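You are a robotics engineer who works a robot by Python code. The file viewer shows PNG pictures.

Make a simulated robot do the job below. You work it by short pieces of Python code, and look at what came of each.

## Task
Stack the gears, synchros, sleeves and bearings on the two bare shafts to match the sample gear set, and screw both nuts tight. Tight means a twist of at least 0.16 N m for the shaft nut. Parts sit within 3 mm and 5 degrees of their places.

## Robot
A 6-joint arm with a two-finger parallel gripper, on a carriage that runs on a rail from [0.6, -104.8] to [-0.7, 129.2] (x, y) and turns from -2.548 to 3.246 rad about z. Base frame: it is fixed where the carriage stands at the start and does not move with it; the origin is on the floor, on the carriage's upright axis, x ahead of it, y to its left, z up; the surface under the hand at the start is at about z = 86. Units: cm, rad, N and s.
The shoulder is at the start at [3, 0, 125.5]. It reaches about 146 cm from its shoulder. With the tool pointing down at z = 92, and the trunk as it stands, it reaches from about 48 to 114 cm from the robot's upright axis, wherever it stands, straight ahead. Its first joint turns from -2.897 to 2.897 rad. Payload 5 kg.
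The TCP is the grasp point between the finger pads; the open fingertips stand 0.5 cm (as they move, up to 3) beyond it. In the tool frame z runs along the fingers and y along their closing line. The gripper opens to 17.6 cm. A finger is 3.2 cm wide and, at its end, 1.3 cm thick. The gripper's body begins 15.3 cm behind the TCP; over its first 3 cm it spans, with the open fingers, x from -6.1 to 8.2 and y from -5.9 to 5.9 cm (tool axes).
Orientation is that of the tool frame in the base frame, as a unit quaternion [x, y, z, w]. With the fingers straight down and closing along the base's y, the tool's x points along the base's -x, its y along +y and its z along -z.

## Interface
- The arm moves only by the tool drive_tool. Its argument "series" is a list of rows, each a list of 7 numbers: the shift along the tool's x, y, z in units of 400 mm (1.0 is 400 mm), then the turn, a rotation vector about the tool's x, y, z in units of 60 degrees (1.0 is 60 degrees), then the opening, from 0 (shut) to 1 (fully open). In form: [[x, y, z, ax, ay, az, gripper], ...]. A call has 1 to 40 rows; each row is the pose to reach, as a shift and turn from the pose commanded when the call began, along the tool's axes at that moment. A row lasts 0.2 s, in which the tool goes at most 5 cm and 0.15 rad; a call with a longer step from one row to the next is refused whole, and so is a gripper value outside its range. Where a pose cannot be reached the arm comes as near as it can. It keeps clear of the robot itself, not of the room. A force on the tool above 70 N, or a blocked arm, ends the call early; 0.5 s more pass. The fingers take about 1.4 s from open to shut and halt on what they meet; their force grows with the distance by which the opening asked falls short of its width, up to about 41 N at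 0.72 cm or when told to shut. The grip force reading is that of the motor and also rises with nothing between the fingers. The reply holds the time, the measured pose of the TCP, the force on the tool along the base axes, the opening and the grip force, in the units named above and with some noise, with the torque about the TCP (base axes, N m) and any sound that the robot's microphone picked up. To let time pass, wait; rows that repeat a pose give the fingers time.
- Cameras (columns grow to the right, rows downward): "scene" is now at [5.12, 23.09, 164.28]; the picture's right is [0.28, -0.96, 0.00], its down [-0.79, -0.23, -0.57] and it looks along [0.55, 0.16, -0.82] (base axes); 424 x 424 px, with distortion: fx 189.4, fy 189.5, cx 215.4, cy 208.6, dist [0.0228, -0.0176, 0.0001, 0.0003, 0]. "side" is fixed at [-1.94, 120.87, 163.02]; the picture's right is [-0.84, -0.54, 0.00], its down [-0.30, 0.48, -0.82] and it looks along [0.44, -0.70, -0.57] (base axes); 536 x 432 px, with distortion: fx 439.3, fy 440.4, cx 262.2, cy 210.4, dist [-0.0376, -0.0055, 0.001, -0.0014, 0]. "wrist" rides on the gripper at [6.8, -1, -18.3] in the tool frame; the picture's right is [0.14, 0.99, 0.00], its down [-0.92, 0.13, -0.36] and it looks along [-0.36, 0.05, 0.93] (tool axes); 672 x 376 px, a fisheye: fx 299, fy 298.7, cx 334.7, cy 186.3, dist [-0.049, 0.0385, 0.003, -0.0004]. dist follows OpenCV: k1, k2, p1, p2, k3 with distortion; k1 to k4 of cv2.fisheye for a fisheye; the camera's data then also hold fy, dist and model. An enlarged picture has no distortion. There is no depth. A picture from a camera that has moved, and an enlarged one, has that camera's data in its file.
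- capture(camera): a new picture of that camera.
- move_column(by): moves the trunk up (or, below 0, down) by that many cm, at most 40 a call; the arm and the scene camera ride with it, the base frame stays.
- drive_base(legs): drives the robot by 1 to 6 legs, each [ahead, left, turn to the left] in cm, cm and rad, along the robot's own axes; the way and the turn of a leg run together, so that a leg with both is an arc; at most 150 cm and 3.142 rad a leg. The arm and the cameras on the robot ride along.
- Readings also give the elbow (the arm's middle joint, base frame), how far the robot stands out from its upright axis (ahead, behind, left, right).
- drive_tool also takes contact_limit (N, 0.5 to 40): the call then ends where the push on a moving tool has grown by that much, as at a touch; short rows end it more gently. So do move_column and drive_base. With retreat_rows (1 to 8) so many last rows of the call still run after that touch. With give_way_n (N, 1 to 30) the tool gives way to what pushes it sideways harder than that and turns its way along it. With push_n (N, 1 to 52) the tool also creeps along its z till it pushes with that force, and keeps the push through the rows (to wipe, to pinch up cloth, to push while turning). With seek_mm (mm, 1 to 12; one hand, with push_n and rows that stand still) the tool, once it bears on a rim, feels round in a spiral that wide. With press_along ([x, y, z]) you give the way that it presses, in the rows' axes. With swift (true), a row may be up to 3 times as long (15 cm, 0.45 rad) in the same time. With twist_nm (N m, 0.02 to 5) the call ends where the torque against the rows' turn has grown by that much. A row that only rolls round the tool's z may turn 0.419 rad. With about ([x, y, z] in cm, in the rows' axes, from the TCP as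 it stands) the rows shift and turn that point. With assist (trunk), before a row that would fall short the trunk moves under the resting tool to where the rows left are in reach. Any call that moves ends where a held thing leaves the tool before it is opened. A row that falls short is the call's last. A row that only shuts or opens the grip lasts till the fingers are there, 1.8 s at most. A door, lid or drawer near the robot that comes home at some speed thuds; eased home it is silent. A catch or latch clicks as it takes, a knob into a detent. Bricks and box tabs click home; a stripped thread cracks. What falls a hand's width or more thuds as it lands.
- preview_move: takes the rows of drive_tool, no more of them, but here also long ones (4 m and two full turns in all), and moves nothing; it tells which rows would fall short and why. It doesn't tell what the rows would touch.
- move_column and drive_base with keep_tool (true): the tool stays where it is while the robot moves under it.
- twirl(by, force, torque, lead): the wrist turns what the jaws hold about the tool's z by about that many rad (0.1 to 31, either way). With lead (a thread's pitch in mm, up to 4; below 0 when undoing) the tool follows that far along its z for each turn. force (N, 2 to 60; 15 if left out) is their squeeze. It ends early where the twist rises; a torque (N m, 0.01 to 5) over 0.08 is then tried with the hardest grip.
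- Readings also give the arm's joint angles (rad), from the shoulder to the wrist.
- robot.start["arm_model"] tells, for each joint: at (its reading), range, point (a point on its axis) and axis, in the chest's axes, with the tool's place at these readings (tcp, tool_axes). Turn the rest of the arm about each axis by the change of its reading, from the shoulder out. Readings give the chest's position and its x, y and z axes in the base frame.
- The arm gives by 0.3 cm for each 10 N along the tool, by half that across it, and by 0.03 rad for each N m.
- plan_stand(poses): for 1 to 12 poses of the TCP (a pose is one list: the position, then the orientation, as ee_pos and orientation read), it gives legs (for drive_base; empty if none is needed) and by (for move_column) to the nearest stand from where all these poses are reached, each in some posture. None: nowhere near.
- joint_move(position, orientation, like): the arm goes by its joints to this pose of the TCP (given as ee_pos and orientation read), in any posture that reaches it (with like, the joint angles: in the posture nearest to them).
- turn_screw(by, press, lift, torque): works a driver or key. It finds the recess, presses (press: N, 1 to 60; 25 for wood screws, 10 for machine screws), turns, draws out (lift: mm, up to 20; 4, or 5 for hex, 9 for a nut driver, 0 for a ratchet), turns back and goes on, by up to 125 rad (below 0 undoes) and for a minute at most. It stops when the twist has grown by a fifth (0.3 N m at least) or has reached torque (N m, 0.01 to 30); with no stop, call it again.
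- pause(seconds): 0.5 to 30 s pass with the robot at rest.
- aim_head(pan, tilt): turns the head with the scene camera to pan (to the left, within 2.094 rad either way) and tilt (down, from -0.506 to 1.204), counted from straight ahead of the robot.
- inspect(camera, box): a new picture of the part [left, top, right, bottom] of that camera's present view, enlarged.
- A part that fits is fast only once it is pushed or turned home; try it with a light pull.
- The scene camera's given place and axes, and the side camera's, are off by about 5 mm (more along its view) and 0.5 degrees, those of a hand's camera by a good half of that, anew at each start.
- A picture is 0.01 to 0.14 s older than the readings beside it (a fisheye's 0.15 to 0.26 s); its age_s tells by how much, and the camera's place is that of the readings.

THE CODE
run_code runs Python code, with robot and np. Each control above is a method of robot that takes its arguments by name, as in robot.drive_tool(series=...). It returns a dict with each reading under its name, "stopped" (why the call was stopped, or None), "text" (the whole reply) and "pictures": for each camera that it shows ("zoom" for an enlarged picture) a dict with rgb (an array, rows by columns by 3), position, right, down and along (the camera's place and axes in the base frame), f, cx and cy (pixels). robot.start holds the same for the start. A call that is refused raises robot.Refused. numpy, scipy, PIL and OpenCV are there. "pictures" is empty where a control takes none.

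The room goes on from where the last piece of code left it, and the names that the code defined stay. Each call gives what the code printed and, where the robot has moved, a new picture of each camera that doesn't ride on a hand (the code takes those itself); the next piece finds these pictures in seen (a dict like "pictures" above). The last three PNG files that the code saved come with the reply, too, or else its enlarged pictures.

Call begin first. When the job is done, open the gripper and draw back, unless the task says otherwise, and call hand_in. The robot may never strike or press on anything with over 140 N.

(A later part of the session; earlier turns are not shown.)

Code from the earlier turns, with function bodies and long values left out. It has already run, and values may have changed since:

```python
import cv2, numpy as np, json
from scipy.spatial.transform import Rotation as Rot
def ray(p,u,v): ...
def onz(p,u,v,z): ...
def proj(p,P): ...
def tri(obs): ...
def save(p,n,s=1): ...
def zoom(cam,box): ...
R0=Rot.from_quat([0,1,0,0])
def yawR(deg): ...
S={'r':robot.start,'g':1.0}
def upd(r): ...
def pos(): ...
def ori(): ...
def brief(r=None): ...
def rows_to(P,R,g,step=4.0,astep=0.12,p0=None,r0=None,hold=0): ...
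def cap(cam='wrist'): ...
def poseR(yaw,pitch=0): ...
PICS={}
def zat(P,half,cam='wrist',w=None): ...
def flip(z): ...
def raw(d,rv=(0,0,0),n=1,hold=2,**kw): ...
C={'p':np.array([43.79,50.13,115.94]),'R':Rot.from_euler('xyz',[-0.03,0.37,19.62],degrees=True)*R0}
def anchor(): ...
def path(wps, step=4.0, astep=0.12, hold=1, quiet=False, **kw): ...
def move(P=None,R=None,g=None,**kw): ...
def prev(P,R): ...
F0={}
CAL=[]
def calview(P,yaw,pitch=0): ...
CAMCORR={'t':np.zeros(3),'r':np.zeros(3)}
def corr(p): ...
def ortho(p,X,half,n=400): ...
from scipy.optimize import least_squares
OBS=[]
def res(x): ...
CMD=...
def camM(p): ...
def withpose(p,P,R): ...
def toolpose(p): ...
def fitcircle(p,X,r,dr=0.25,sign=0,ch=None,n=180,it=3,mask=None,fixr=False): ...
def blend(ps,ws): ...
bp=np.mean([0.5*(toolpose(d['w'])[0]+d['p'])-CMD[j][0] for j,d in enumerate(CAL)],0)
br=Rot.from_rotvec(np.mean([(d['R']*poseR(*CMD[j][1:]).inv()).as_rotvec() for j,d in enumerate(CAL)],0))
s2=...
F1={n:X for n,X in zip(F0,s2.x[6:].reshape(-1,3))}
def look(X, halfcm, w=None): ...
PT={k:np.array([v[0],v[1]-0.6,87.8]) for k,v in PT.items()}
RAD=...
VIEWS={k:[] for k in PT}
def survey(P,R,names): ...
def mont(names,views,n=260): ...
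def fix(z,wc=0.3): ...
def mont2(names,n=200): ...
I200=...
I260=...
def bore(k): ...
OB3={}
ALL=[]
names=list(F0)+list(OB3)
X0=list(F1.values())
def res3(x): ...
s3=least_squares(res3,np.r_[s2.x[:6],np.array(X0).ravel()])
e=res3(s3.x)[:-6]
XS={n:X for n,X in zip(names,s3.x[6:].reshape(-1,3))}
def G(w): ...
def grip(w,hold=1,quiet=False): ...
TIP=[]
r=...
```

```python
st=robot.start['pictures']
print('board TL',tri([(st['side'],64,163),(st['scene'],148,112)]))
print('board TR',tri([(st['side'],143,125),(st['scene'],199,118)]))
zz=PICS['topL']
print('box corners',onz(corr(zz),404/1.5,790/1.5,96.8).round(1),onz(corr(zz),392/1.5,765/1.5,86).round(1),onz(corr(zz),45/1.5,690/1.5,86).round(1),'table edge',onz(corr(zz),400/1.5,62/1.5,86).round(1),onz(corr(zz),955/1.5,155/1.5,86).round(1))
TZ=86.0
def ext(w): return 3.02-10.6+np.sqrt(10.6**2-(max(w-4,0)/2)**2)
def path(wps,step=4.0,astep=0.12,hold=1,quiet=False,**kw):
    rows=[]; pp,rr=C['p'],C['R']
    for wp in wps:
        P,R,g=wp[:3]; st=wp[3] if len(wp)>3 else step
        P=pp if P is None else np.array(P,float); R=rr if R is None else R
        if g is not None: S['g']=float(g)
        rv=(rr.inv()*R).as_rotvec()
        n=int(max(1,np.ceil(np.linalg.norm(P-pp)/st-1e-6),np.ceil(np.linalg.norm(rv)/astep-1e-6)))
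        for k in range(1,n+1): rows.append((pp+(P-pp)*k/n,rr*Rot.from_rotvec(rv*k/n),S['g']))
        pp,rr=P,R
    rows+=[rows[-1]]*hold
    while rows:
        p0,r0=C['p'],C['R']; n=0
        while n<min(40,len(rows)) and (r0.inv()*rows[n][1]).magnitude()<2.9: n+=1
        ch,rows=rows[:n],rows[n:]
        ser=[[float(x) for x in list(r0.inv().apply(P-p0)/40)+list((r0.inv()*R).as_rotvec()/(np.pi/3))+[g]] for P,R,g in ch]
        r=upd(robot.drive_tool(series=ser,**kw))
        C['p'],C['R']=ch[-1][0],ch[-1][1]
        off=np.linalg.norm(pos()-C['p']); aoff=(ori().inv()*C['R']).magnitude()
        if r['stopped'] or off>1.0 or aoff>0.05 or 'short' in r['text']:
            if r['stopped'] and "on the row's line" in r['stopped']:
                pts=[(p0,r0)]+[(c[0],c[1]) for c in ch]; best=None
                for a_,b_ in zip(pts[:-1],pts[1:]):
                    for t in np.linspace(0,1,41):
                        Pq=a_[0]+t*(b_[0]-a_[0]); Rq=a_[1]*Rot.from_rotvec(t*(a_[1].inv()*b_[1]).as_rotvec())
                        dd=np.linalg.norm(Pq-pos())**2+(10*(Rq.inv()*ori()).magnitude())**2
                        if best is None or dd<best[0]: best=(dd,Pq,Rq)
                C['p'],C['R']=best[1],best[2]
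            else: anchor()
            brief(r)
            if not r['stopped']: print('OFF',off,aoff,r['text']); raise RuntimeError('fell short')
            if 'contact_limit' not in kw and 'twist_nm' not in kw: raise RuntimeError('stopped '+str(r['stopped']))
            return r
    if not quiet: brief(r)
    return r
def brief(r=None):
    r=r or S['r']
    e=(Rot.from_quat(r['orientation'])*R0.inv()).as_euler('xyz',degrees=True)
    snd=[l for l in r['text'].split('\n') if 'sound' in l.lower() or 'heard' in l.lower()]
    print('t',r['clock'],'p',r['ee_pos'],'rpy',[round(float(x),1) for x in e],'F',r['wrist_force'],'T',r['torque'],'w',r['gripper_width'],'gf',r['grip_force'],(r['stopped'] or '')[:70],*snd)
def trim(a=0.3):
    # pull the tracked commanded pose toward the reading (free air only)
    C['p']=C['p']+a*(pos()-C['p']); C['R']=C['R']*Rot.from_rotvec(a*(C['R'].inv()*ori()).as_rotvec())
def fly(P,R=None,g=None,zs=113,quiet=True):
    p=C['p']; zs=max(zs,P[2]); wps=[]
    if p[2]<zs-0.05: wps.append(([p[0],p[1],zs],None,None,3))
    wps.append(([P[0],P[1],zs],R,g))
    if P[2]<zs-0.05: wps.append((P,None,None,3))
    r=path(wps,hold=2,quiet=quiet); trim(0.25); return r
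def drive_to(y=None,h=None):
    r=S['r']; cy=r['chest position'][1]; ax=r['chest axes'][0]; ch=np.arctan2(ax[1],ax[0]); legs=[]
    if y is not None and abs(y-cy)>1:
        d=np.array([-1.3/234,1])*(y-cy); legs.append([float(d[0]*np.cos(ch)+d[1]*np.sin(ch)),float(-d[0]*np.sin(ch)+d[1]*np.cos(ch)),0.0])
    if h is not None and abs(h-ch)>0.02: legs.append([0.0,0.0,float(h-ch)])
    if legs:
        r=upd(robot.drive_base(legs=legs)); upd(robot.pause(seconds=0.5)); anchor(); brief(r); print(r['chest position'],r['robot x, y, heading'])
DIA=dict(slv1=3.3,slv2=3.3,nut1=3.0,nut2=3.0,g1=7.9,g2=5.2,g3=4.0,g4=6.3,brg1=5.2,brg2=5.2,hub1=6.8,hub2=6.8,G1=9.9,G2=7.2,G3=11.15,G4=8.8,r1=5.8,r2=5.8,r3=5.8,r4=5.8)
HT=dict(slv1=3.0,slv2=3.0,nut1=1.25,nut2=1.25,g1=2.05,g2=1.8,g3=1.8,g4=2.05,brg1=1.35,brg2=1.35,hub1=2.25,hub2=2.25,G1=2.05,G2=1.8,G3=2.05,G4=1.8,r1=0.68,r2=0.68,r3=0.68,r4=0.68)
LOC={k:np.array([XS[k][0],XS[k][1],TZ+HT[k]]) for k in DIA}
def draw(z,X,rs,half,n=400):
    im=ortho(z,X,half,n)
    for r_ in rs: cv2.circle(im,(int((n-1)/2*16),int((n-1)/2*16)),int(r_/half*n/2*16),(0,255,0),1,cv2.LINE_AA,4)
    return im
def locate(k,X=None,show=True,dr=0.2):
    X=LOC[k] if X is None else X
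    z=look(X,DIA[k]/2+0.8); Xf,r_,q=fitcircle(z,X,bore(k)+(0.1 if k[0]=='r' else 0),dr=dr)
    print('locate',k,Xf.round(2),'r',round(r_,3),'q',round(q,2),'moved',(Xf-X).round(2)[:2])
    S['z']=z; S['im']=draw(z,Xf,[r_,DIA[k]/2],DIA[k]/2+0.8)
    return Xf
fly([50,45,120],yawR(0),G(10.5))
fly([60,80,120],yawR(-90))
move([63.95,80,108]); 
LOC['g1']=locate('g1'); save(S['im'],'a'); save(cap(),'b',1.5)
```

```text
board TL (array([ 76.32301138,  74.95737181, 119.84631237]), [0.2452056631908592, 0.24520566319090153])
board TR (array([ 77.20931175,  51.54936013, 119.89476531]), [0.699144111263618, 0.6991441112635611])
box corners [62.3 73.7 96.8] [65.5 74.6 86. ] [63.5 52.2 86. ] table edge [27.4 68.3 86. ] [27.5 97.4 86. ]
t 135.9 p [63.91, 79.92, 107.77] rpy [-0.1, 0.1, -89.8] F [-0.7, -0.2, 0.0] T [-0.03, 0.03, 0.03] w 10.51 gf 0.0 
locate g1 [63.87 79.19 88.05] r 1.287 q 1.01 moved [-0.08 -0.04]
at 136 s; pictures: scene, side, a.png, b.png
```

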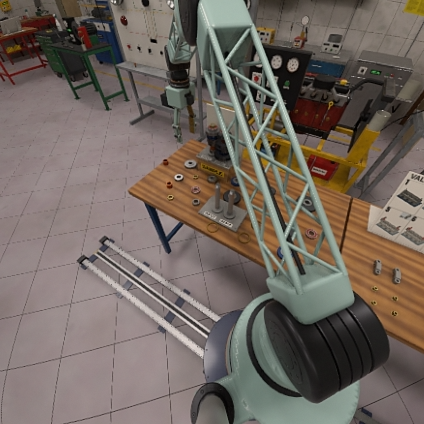

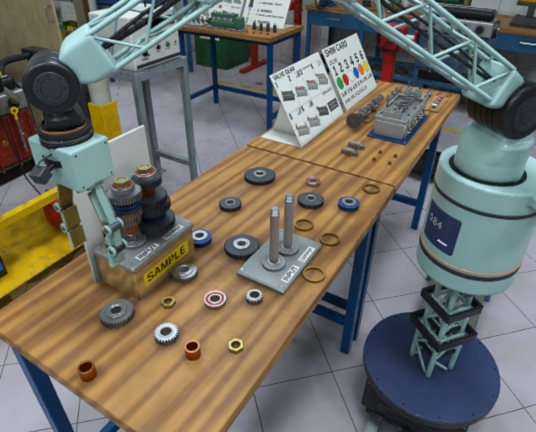

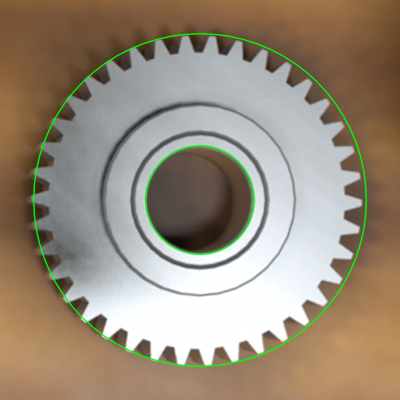

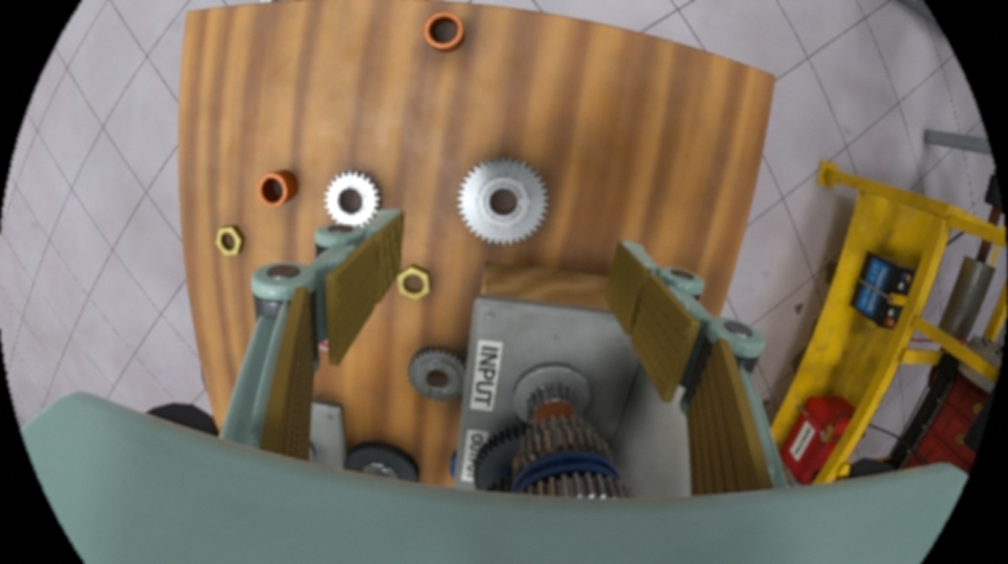

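```python
import datetime,time; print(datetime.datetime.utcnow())
HOLD={}
def grasp_pose(k,X,yaw,pitch=0,clr=0.2,zb=None,wd=None):
    zb=X[2]-HT[k] if zb is None else zb
    R=poseR(yaw,pitch); a=np.radians(abs(pitch)); hq=max(min(HT[k]/2,1.0),0.3)
    s=(hq-clr-1.6*np.sin(a))/np.cos(a)
    return np.array([X[0],X[1],zb+hq])-R.apply([0,0,ext(wd or DIA[k])-s]),R
def inhand(k,dr=0.25):
    upd(robot.pause(seconds=0.5))
    w=fix(cap()); X=w['tp']+w['tR'].apply(HOLD['c'])
    z=look(X,DIA[k]/2+0.8,w); Xf,r_,q=fitcircle(z,X,bore(k)+(0.1 if k[0]=='r' else 0),dr=dr)
    c=z['tR'].inv().apply(Xf-z['tp']); print('inhand',k,c.round(2),'shift',(c-HOLD['c']).round(2),'r',round(r_,3),'q',round(q,2))
    S['z']=z; S['im']=draw(z,Xf,[r_,DIA[k]/2],DIA[k]/2+0.8); HOLD['seen']=c
    return c,q
def pick(k,yaw,pitch=0,clr=0.2,extra=2.0,up=8,lift=8,squeeze=0.0):
    X=LOC[k]; P,R=grasp_pose(k,X,yaw,pitch,clr)
    move(P+[0,0,up],R,G(DIA[k]+extra),step=3,hold=3,quiet=True); upd(robot.pause(seconds=0.5)); trim(0.3)
    X=locate(k); im0=S['im']; LOC[k]=X; P,R=grasp_pose(k,X,yaw,pitch,clr)
    r=path([(P+[0,0,2.5],R,None,1.5),(P,R,None,0.4)],contact_limit=8,hold=2)
    if r['stopped']: raise RuntimeError('touch on the way down')
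    move(None,None,G(DIA[k]+0.5),hold=1,quiet=True)
    move(None,None,squeeze,hold=3)
    Pm,Rm=blend([(pos(),ori()),(C['p'],C['R'])],[1,1])
    HOLD.clear(); HOLD.update(k=k,c=Rm.inv().apply(X-Pm),R=R,pitch=pitch,yaw=yaw,w=S['r']['gripper_width'])
    path([(P+[0,0,1],None,None,0.35),(P+[0,0,lift],None,None,1.5)],hold=2)
    c,q=inhand(k)
    if q>0.5: HOLD['c']=c
    S['im']=np.hstack([im0,S['im']])
pick('g1',-90,12); save(S['im'],'a'); save(cap(),'b',1.5); save(zoom('side',[40,190,200,350]),'c',1.5)
```

```text
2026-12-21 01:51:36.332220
locate g1 [63.95 79.14 88.05] r 1.254 q 0.74 moved [ 0.07 -0.05]
t 142.8 p [63.77, 79.88, 90.49] rpy [0.9, -11.6, -90.0] F [0.7, 0.5, 4.8] T [0.08, -0.24, 0.11] w 9.92 gf 1.1 stopped in row 11: the force on the tool changed by as much as was ask
Traceback (most recent call last):
  File "code22", line 30, in <module>
    pick('g1',-90,12); save(S['im'],'a'); save(cap(),'b',1.5); save(zoom('side',[40,190,200,350]),'c',1.5)
    ~~~~^^^^^^^^^^^^^
  File "code22", line 21, in pick
    if r['stopped']: raise RuntimeError('touch on the way down')
                     ^^^^^^^^^^^^^^^^^^^^^^^^^^^^^^^^^^^^^^^^^^^
RuntimeError: touch on the way down
at 143 s; pictures: scene, side, 281_zoom.png
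```

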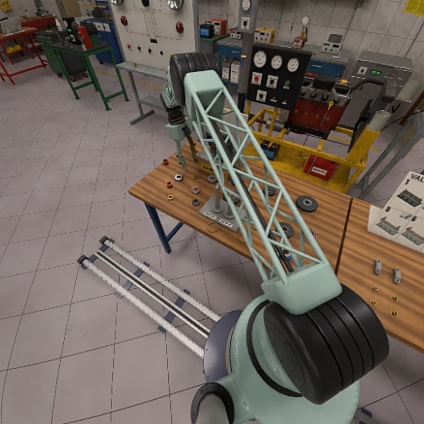

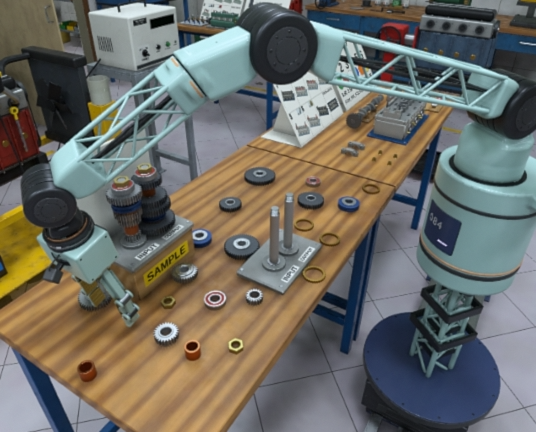

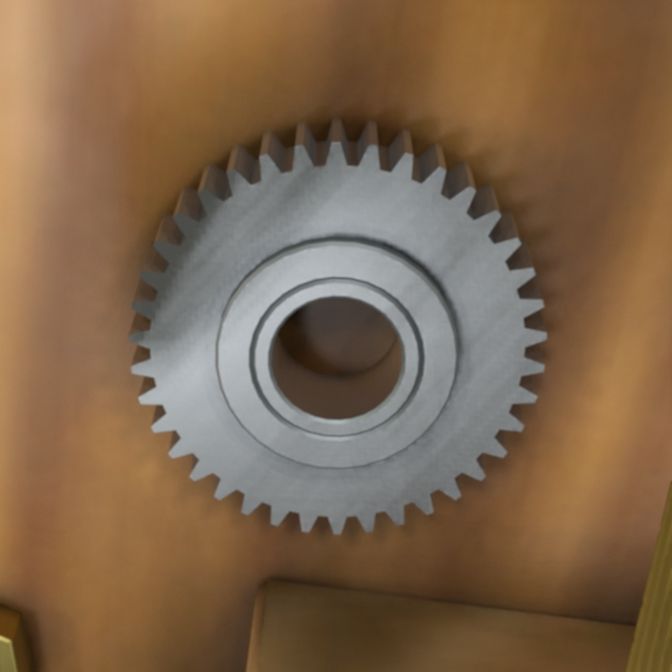

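```python
print(S['r']['text'])
save(cap(),'a',1.5); save(zoom('side',[20,130,200,340]),'b',2); save(zoom('scene',[140,60,260,200]),'c',2)
```

```text
clock: 142.8
ee_pos: [63.77, 79.88, 90.49]
orientation: [0.703, 0.704, -0.066, 0.077]
wrist_force: [0.7, 0.5, 4.8]
torque: [0.08, -0.24, 0.11]
gripper_width: 9.92
grip_force: 1.1
joint angles: [-0.037, 1.204, 0.0, 0.935, -0.143, 1.161, 2.578]
elbow: [38.5, 52.7, 144.3]
joints allow a turn about the tool's z of: [0.349, -5.585]
trunk travel left (down, up): [-22.2, 12.8]
robot x, y, heading: [-0.1, 0.39, 0.907]
stands out: [127.4, 108.4, 105.4, 90.2]
chest position: [-0.08, 0.0, 125.45]
chest axes: [[0.6188, 0.7856, 0.0003], [-0.7856, 0.6188, -0.0001], [-0.0003, -0.0002, 1.0]]
head pan, tilt: [-0.349, 0.901]
stopped in row 11: the force on the tool changed by as much as was asked; the commanded pose now lies on the row's line, as far along as the tool got
at 143 s; pictures: a.png, b.png, c.png
```

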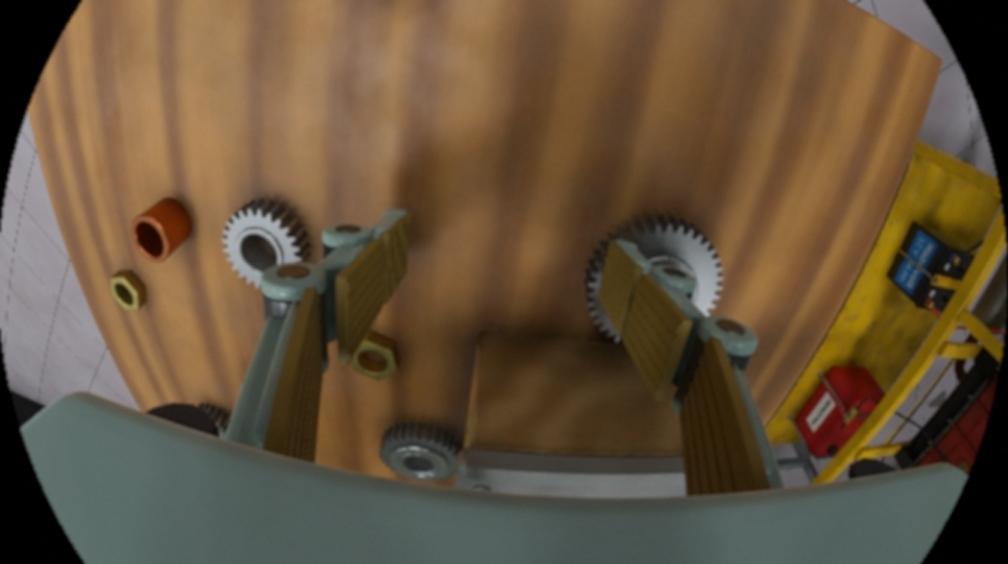

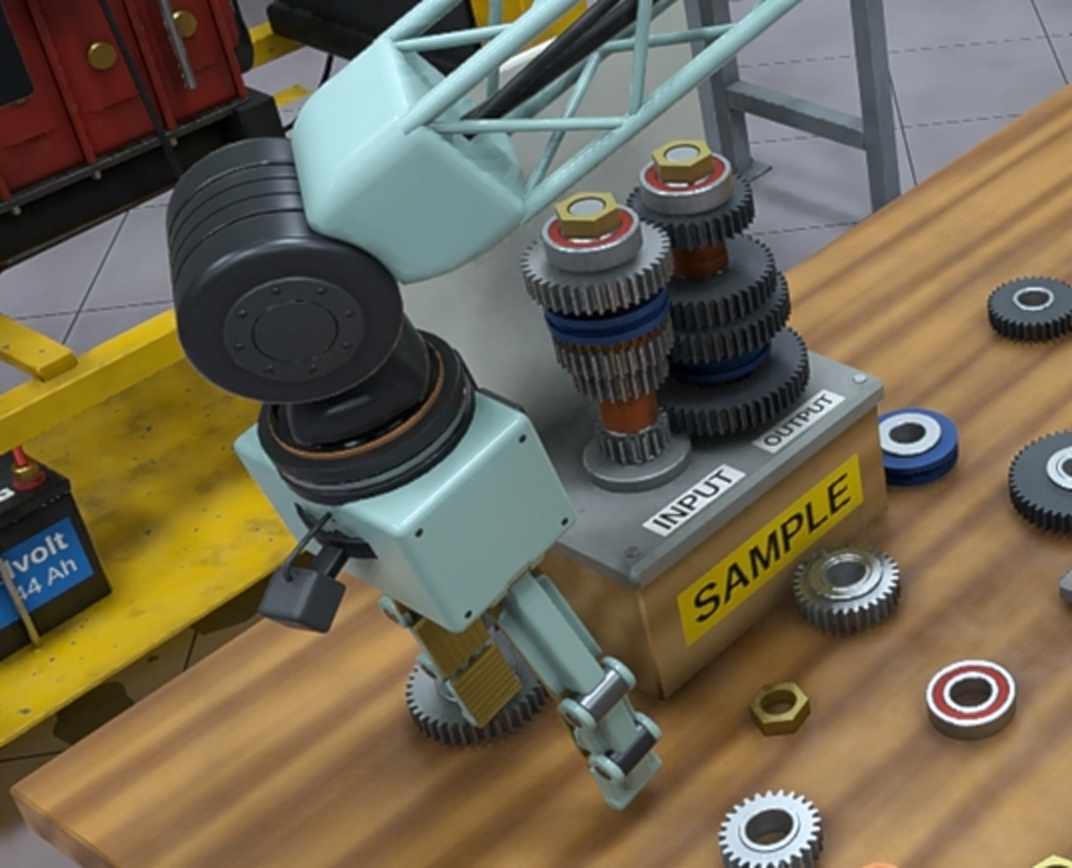

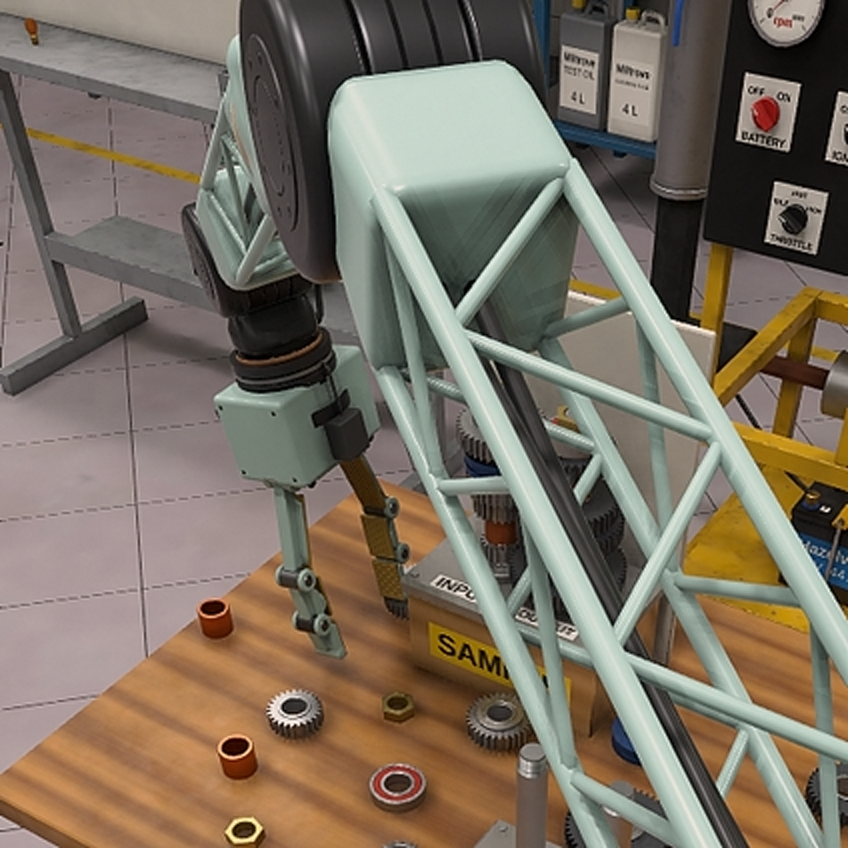

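```python
w=fix(cap()); print(onz(w,654/1.5,280/1.5,87.7))
move(C['p']+[0,0,10],step=1.0,hold=3); upd(robot.pause(seconds=1))
w=fix(cap()); save(w,'a',1.5)
save(ortho(w,[66,79,88],12,600),'b')
```

```text
[71.84210913 78.89415187 87.7       ]
t 145.7 p [64.19, 79.67, 100.3] rpy [-0.0, -12.0, -89.8] F [0.5, -0.2, -0.4] T [0.02, -0.02, 0.03] w 9.92 gf 0.1
at 147 s; pictures: scene, side, a.png, b.png
```

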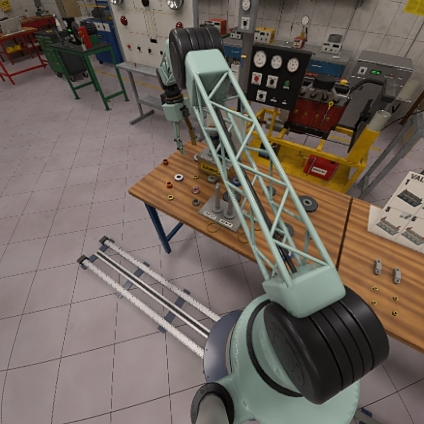

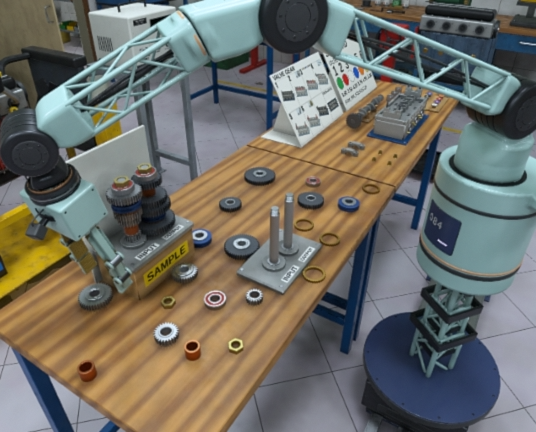

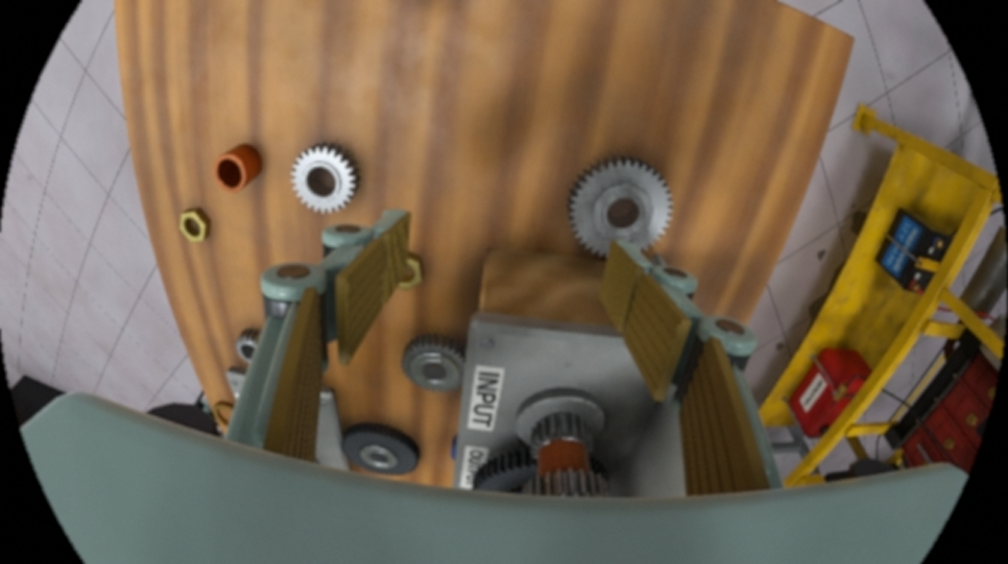

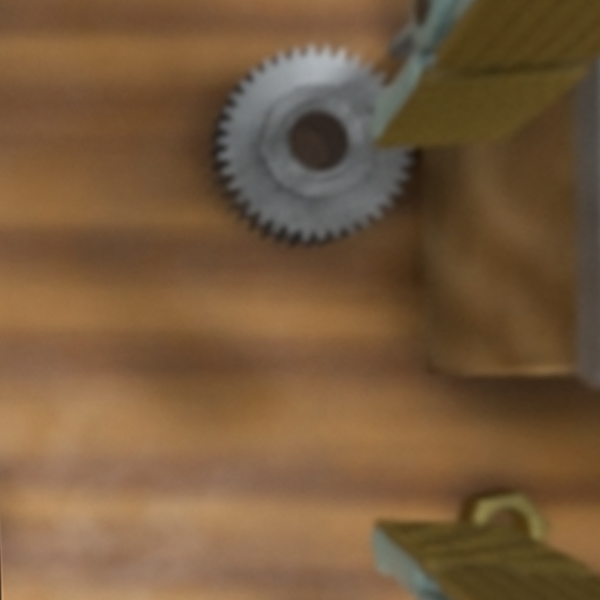

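```python
def pick(k,yaw,pitch=0,clr=0.2,extra=2.0,up=8,lift=8,squeeze=0.0):
    X=LOC[k]; P,R=grasp_pose(k,X,yaw,pitch,clr)
    move(P+[0,0,up],R,G(DIA[k]+extra),step=3,hold=3,quiet=True); upd(robot.pause(seconds=0.5)); trim(0.3)
    X=locate(k,dr=0.3); im0=S['im']; LOC[k]=X; P,R=grasp_pose(k,X,yaw,pitch,clr)
    r=move(P+[0,0,HT[k]+0.6],R,step=1.0,hold=2,quiet=True); upd(robot.pause(seconds=0.5))
    X2=locate(k); 
    if S['q']<0.5 or np.linalg.norm(X2-X)>0.35: raise RuntimeError('part not where expected')
    X=(X+X2)/2; LOC[k]=X; P,R=grasp_pose(k,X,yaw,pitch,clr)
    r=move(P,R,step=0.3,contact_limit=6,hold=2,quiet=True)
    if r['stopped']: raise RuntimeError('touch on the way down')
    upd(robot.pause(seconds=0.5)); X2=locate(k)
    if S['q']<0.5 or np.linalg.norm(X2-X)>0.35: raise RuntimeError('part not where expected')
    move(None,None,G(DIA[k]+0.5),hold=1,quiet=True)
    move(None,None,squeeze,hold=3)
    Pm,Rm=blend([(pos(),ori()),(C['p'],C['R'])],[1,1])
    HOLD.clear(); HOLD.update(k=k,c=Rm.inv().apply(X-Pm),R=R,pitch=pitch,yaw=yaw,w=S['r']['gripper_width'])
    path([(P+[0,0,1],None,None,0.35),(P+[0,0,lift],None,None,1.5)],hold=2)
    c,q=inhand(k)
    if q>0.5: HOLD['c']=c
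    S['im']=np.hstack([im0,S['im']])
def locate(k,X=None,dr=0.2):
    X=LOC[k] if X is None else X
    z=look(X,DIA[k]/2+0.8); Xf,r_,q=fitcircle(z,X,bore(k)+(0.1 if k[0]=='r' else 0),dr=dr)
    print('locate',k,Xf.round(2),'r',round(r_,3),'q',round(q,2),'moved',(Xf-X).round(2)[:2])
    if abs(r_-bore(k)-(0.1 if k[0]=='r' else 0))>0.1: q=0
    S['z']=z; S['q']=q; S['im']=draw(z,Xf,[r_,DIA[k]/2],DIA[k]/2+0.8)
    return Xf
move([64,82,112],poseR(-90,20),step=2)
r=upd(robot.drive_base(legs=[[18*np.sin(0.907),18*np.cos(0.907),0]],keep_tool=True)); brief(r); print(r['chest position']); anchor()
LOC['g1']=np.array([72.4,78.3,88.05])
P,R=grasp_pose('g1',LOC['g1'],-90,20)
move(P+[0,0,12],R,step=2,hold=3); upd(robot.pause(seconds=0.5))
LOC['g1']=locate('g1',dr=0.4); save(S['im'],'a'); save(cap(),'b',1.5); save(zoom('side',[0,110,200,340]),'c',2)
```

```text
t 148.6 p [63.93, 82.12, 111.87] rpy [0.2, -19.5, -89.8] F [-0.3, 0.7, 0.8] T [0.07, -0.04, 0.02] w 9.92 gf 0.1 
t 153.1 p [63.89, 82.39, 111.82] rpy [-0.2, -20.0, -89.7] F [0.3, -0.2, -0.8] T [-0.01, 0.03, 0.02] w 9.92 gf 0.0 
[-0.15, 18.17, 125.42]
t 155.2 p [72.22, 78.89, 101.46] rpy [-0.2, -19.9, -89.7] F [0.3, -0.4, 1.3] T [-0.03, 0.02, 0.02] w 9.92 gf 0.1 
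locate g1 [72.47 78.21 88.05] r 1.243 q 0.81 moved [ 0.07 -0.09]
at 156 s; pictures: scene, side, a.png, b.png, c.png
```

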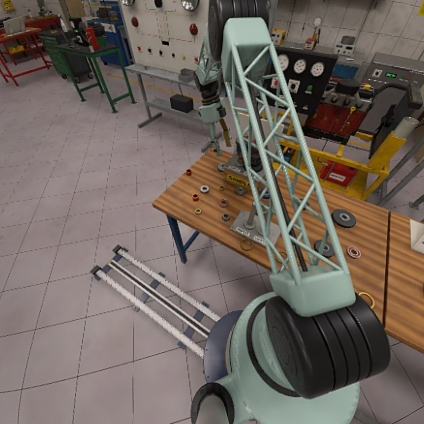

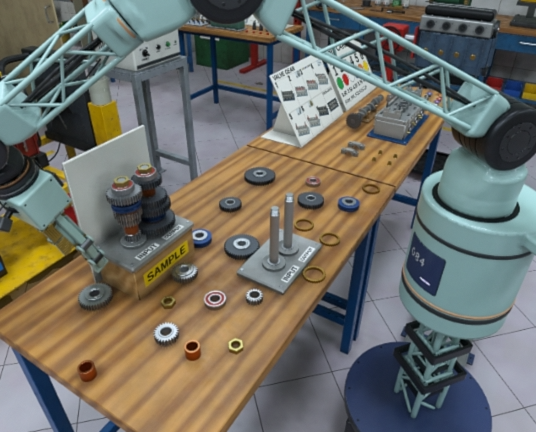

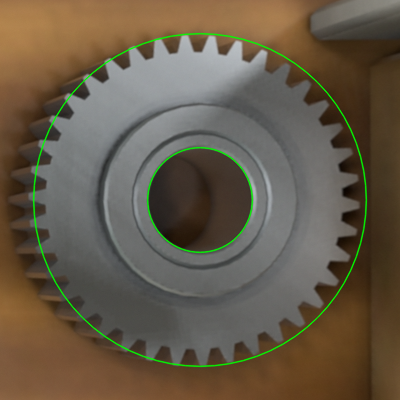

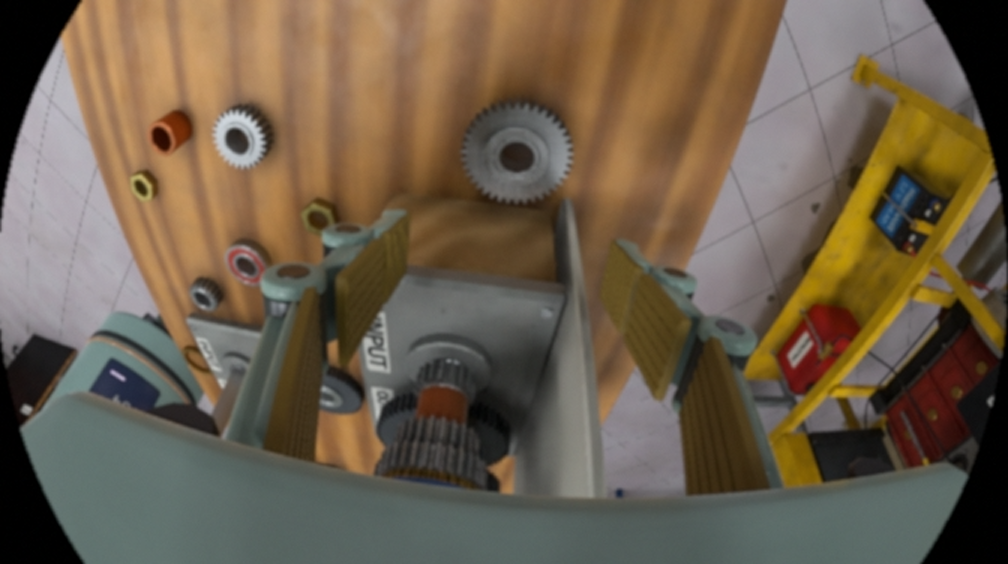

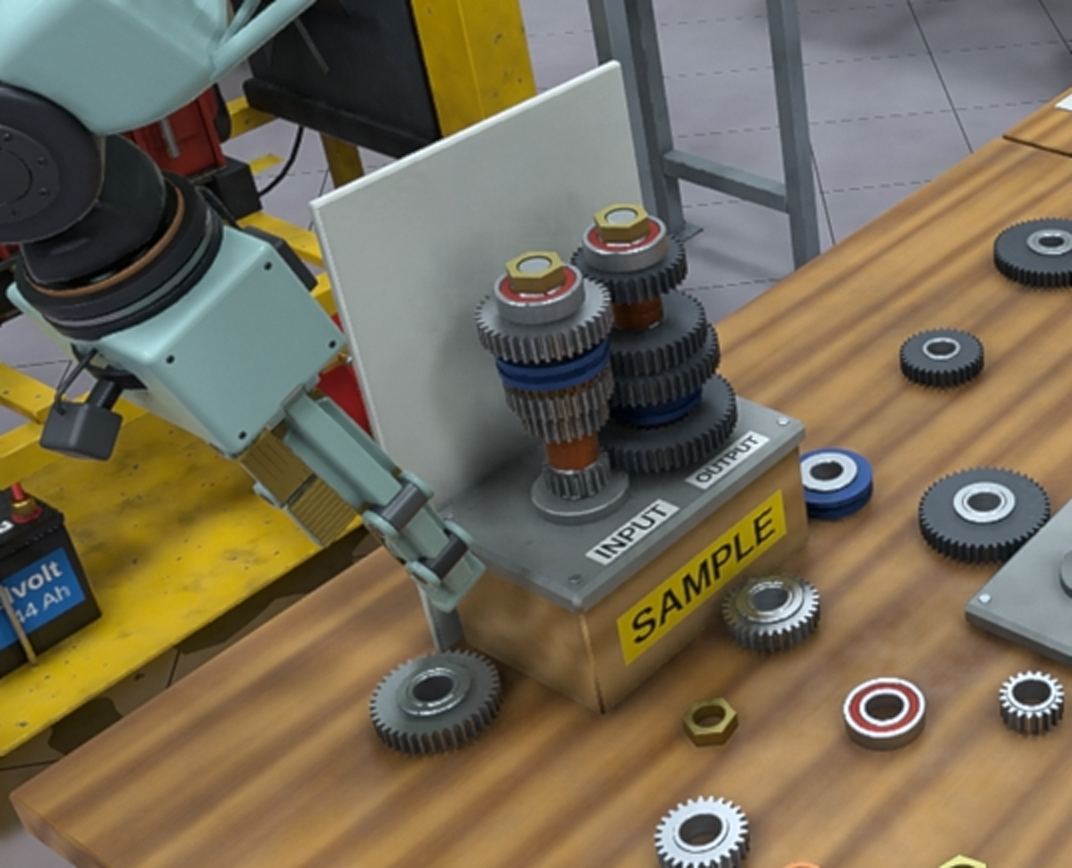

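```python
pick('g1',-90,20,lift=1.2,extra=1.6)
move(C['p']+[-3,3,3],step=1,hold=2)
move(C['p']+[-6,0,6],step=2,hold=2)
inhand('g1')
save(S['im'],'a'); save(cap(),'b',1.5); save(zoom('side',[0,170,200,380]),'c',2)
```

```text
locate g1 [72.39 78.15 88.05] r 1.238 q 0.81 moved [-0.08 -0.05]
locate g1 [72.36 78.25 88.05] r 1.228 q 0.87 moved [-0.03  0.09]
locate g1 [72.49 78.15 88.05] r 1.234 q 0.93 moved [ 0.11 -0.05]
t 164.6 p [72.55, 79.05, 89.5] rpy [-0.2, -19.9, -89.9] F [-0.2, -0.2, 0.7] T [-0.03, -0.01, -0.04] w 7.41 gf 39.7 
t 165.9 p [72.36, 79.03, 90.56] rpy [-0.2, -19.9, -89.7] F [0.4, 0.0, -5.8] T [0.01, -0.01, 0.01] w 7.41 gf 40.0 
inhand g1 [-0.36  0.02  1.63] shift [-0.02  0.11  0.01] r 1.23 q 0.95
t 168.2 p [69.37, 82.04, 93.48] rpy [-0.2, -20.2, -89.9] F [-0.2, 0.8, -5.3] T [0.07, 0.01, -0.01] w 7.41 gf 39.3 
t 169.7 p [63.37, 81.99, 99.56] rpy [-0.3, -20.1, -89.9] F [-0.5, 0.0, -5.0] T [0.02, 0.06, -0.01] w 7.41 gf 39.8 
inhand g1 [-0.34  0.02  1.62] shift [ 0.01 -0.   -0.  ] r 1.24 q 0.85
at 170 s; pictures: scene, side, a.png, b.png, c.png
```

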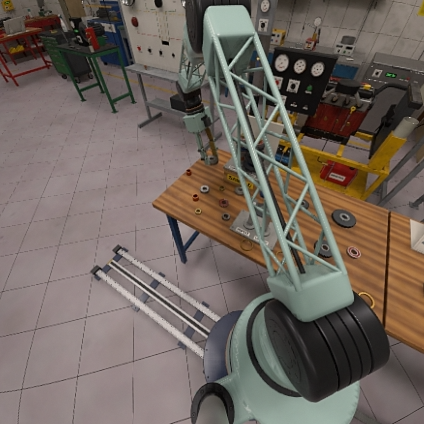

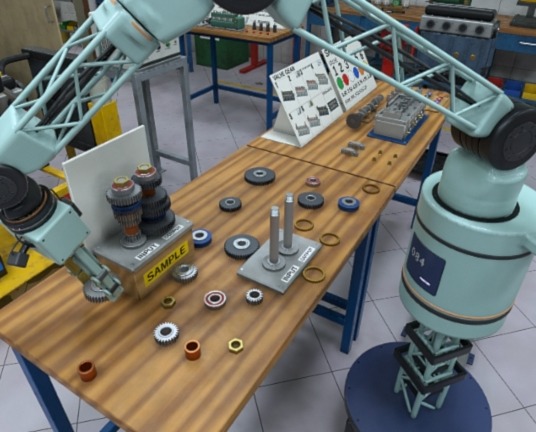

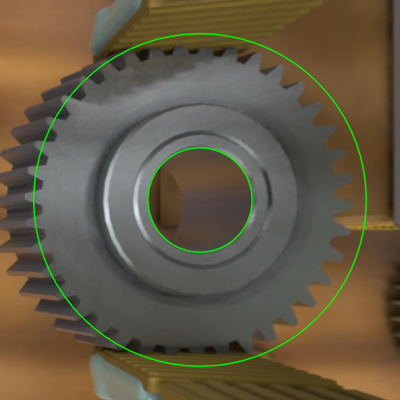

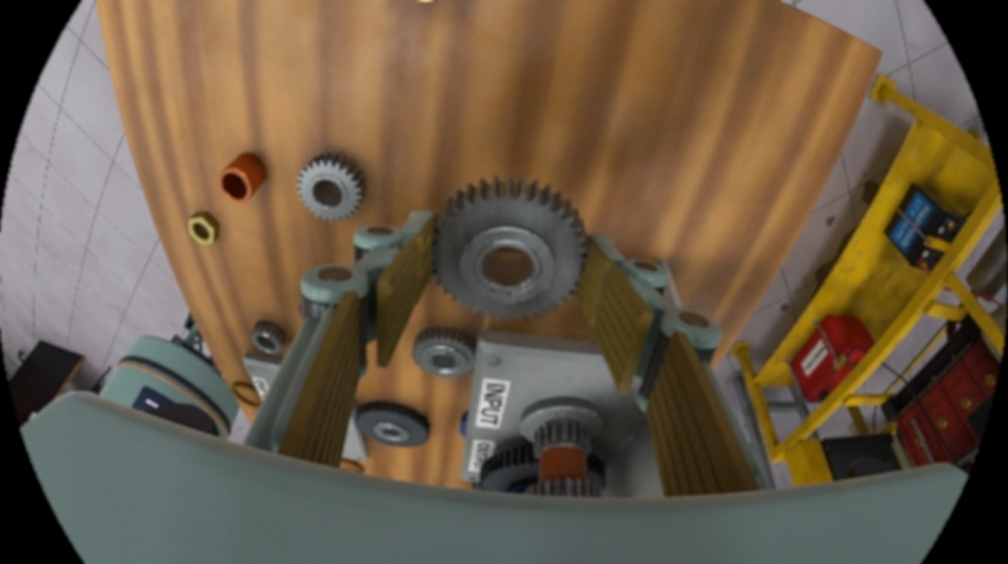

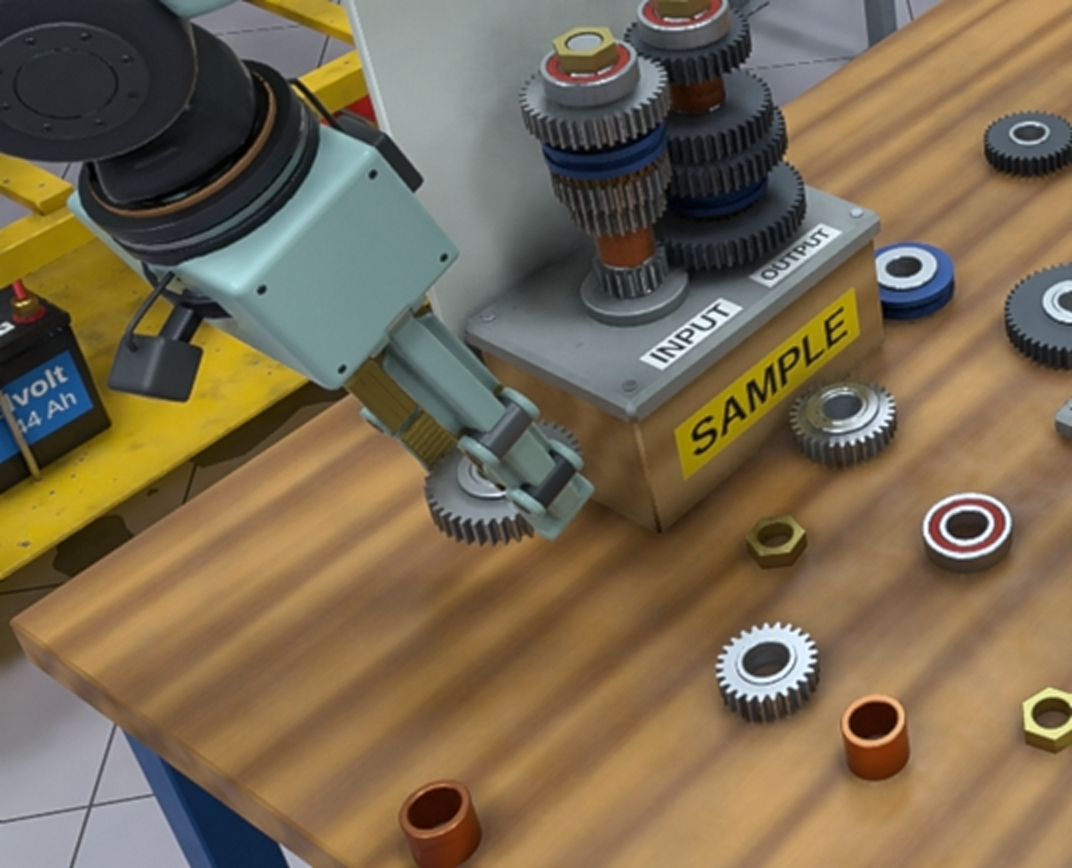

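```python
path([([55,83,112],None,None,2.5),([48,78,120],None,None,2.5),([46,70,120],poseR(0,20),None,2.5)],astep=0.1)
drive_to(-45,None)
drive_to(None,1.3)
print(S['r']['joint angles'])
move([40,16,112],poseR(0,20),step=2.5,hold=2); trim()
move([36,16,102],poseR(0,20),step=2.5,hold=2); trim()
inhand('g1'); im=S['im']
LOC['hub2']=locate('hub2'); save(np.hstack([im,S['im']]),'a'); save(cap(),'b',1.5)
```

```text
t 176.1 p [46.04, 70.11, 120.03] rpy [0.1, -20.1, -0.0] F [-0.1, -0.5, -5.7] T [-0.02, 0.05, -0.01] w 7.41 gf 39.6 
t 179.8 p [47.11, 6.9, 120.02] rpy [0.0, -20.0, -0.8] F [0.0, -0.8, -5.8] T [0.0, 0.07, 0.0] w 7.41 gf 39.8 
[0.3, -44.32, 125.58] [0.7, -44.45, 0.89]
t 181.8 p [22.22, 21.56, 119.98] rpy [-0.4, -20.5, 23.2] F [-0.6, -0.9, -5.1] T [-0.1, -0.2, 0.0] w 7.41 gf 39.8 
[0.19, -44.37, 125.56] [-0.04, -44.26, 1.302]
[-0.089, 0.351, 0.0, 2.11, -0.592, 0.571, 1.478]
t 184.8 p [39.79, 15.93, 111.89] rpy [0.1, -19.8, 0.3] F [0.2, -0.3, -5.8] T [-0.05, 0.06, 0.02] w 7.41 gf 39.5 
t 186.5 p [36.14, 16.13, 102.0] rpy [0.2, -19.8, 0.3] F [1.1, -0.5, -5.6] T [-0.01, 0.04, 0.0] w 7.41 gf 40.1 
inhand g1 [-0.34  0.03  1.62] shift [ 0.02  0.   -0.01] r 1.245 q 0.61
locate hub2 [36.9   8.3  88.25] r 1.288 q 1.01 moved [ 0.07 -0.03]
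at 187 s; pictures: scene, side, a.png, b.png
```

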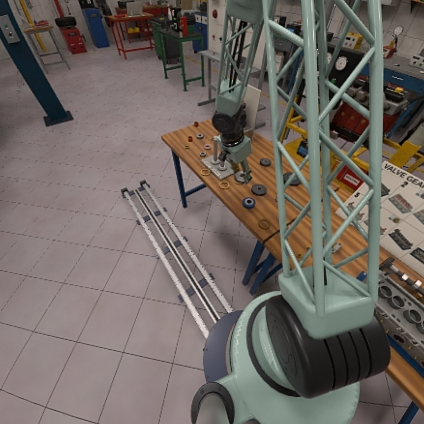

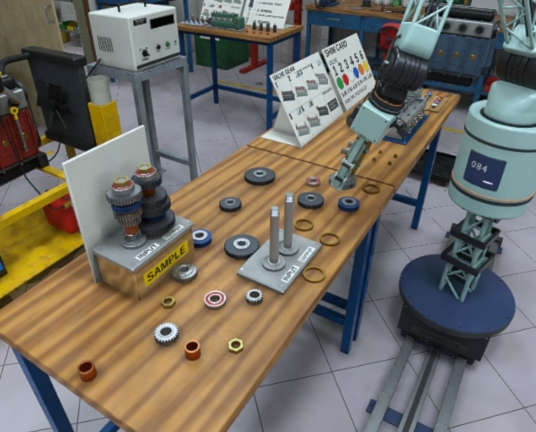

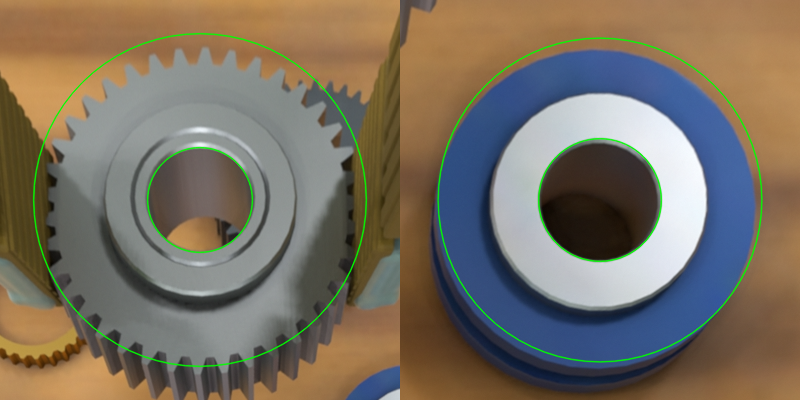

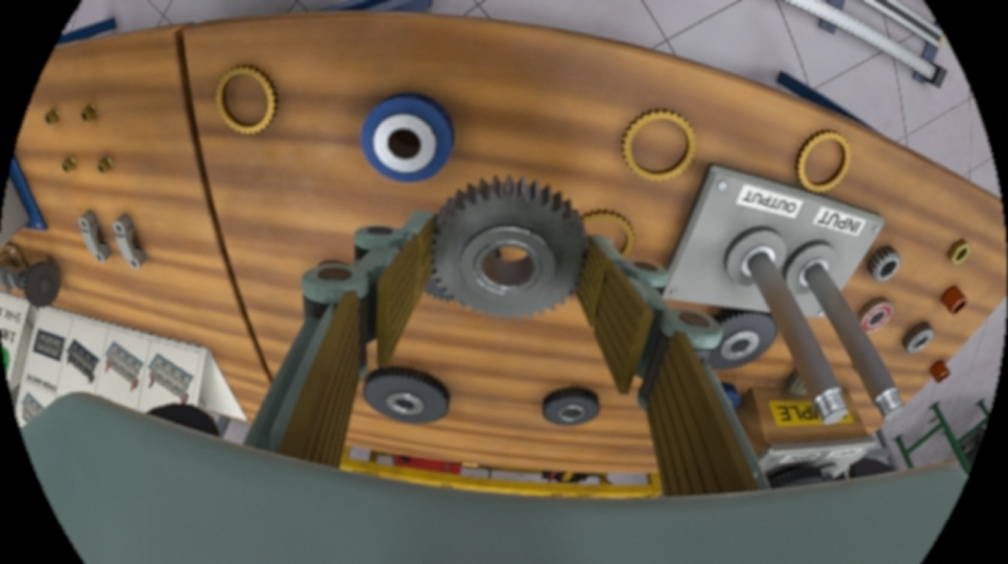

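```python
DIA.update(g1=7.7,hub1=6.6,hub2=6.6)
def force(t=0.6):
    r=upd(robot.pause(seconds=t)); return np.array(r['wrist_force']),np.array(r['torque'])
def setdown(xy,zb,R=None,extra=1.6,away=8,cl=3,release=True):
    k=HOLD['k']; R=C['R'] if R is None else R
    X=np.array([xy[0],xy[1],zb+HT[k]]); P=X-R.apply(HOLD['c'])
    path([([P[0],P[1],max(C['p'][2],P[2]+3)],R,None,2.5),(P+[0,0,0.8],R,None,1.5)],hold=2,quiet=True)
    F0_,_=force()
    r=move(P-[0,0,0.5],step=0.08,contact_limit=cl,hold=1)
    F,T=force(); print('set down: z err',round(pos()[2]-P[2],2),'F',F0_,'->',F,T)
    if not r['stopped']: raise RuntimeError('no touch')
    LOC[k]=X
    if release:
        move(None,None,G(HOLD['w']+0.5),hold=2,quiet=True); move(None,None,G(HOLD['w']+extra+0.3),hold=2,quiet=True)
        if away: move(C['p']+[0,0,away],step=1.5,hold=2)
PED=LOC['hub2'].copy()
setdown(PED[:2],PED[2],poseR(0,20))
upd(robot.pause(seconds=0.5))
LOC['g1']=locate('g1'); save(S['im'],'a'); save(cap(),'b',1.5)
prev([30,8.3,98],poseR(0,90))
print(S['r']['joint angles'])
```

```text
t 193.3 p [35.9, 8.44, 91.8] rpy [0.3, -19.9, -0.2] F [-1.2, -0.8, -3.9] T [-0.05, 0.02, 0.0] w 7.41 gf 39.5 stopped in row 11: the force on the tool changed by as much as was ask
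set down: z err 0.09 F [-0.1 -0.1 -4.9] -> [-1.1  0.8 -4.6] [-0.02  0.07  0.01]
t 197.9 p [35.89, 8.47, 99.89] rpy [0.4, -19.8, -0.2] F [0.3, 0.2, 0.6] T [0.01, 0.05, -0.01] w 9.28 gf 0.1 
locate g1 [36.94  8.36 90.3 ] r 1.427 q 0.5 moved [0.04 0.07]
would fall short: row 3, 4, 5, 6, 7, 8, 9, 10, 11 (row 3: joint 6 at its end (1 is at the shoulder); short by 0.4 cm and 0.052 rad; another posture of the arm reaches the last pose; with assist the robot looks for a place from which the rows are in reach)
[0.178, 0.607, 0.0, 2.323, -1.403, 0.316, 2.503]
at 198 s; pictures: scene, side, a.png, b.png
```

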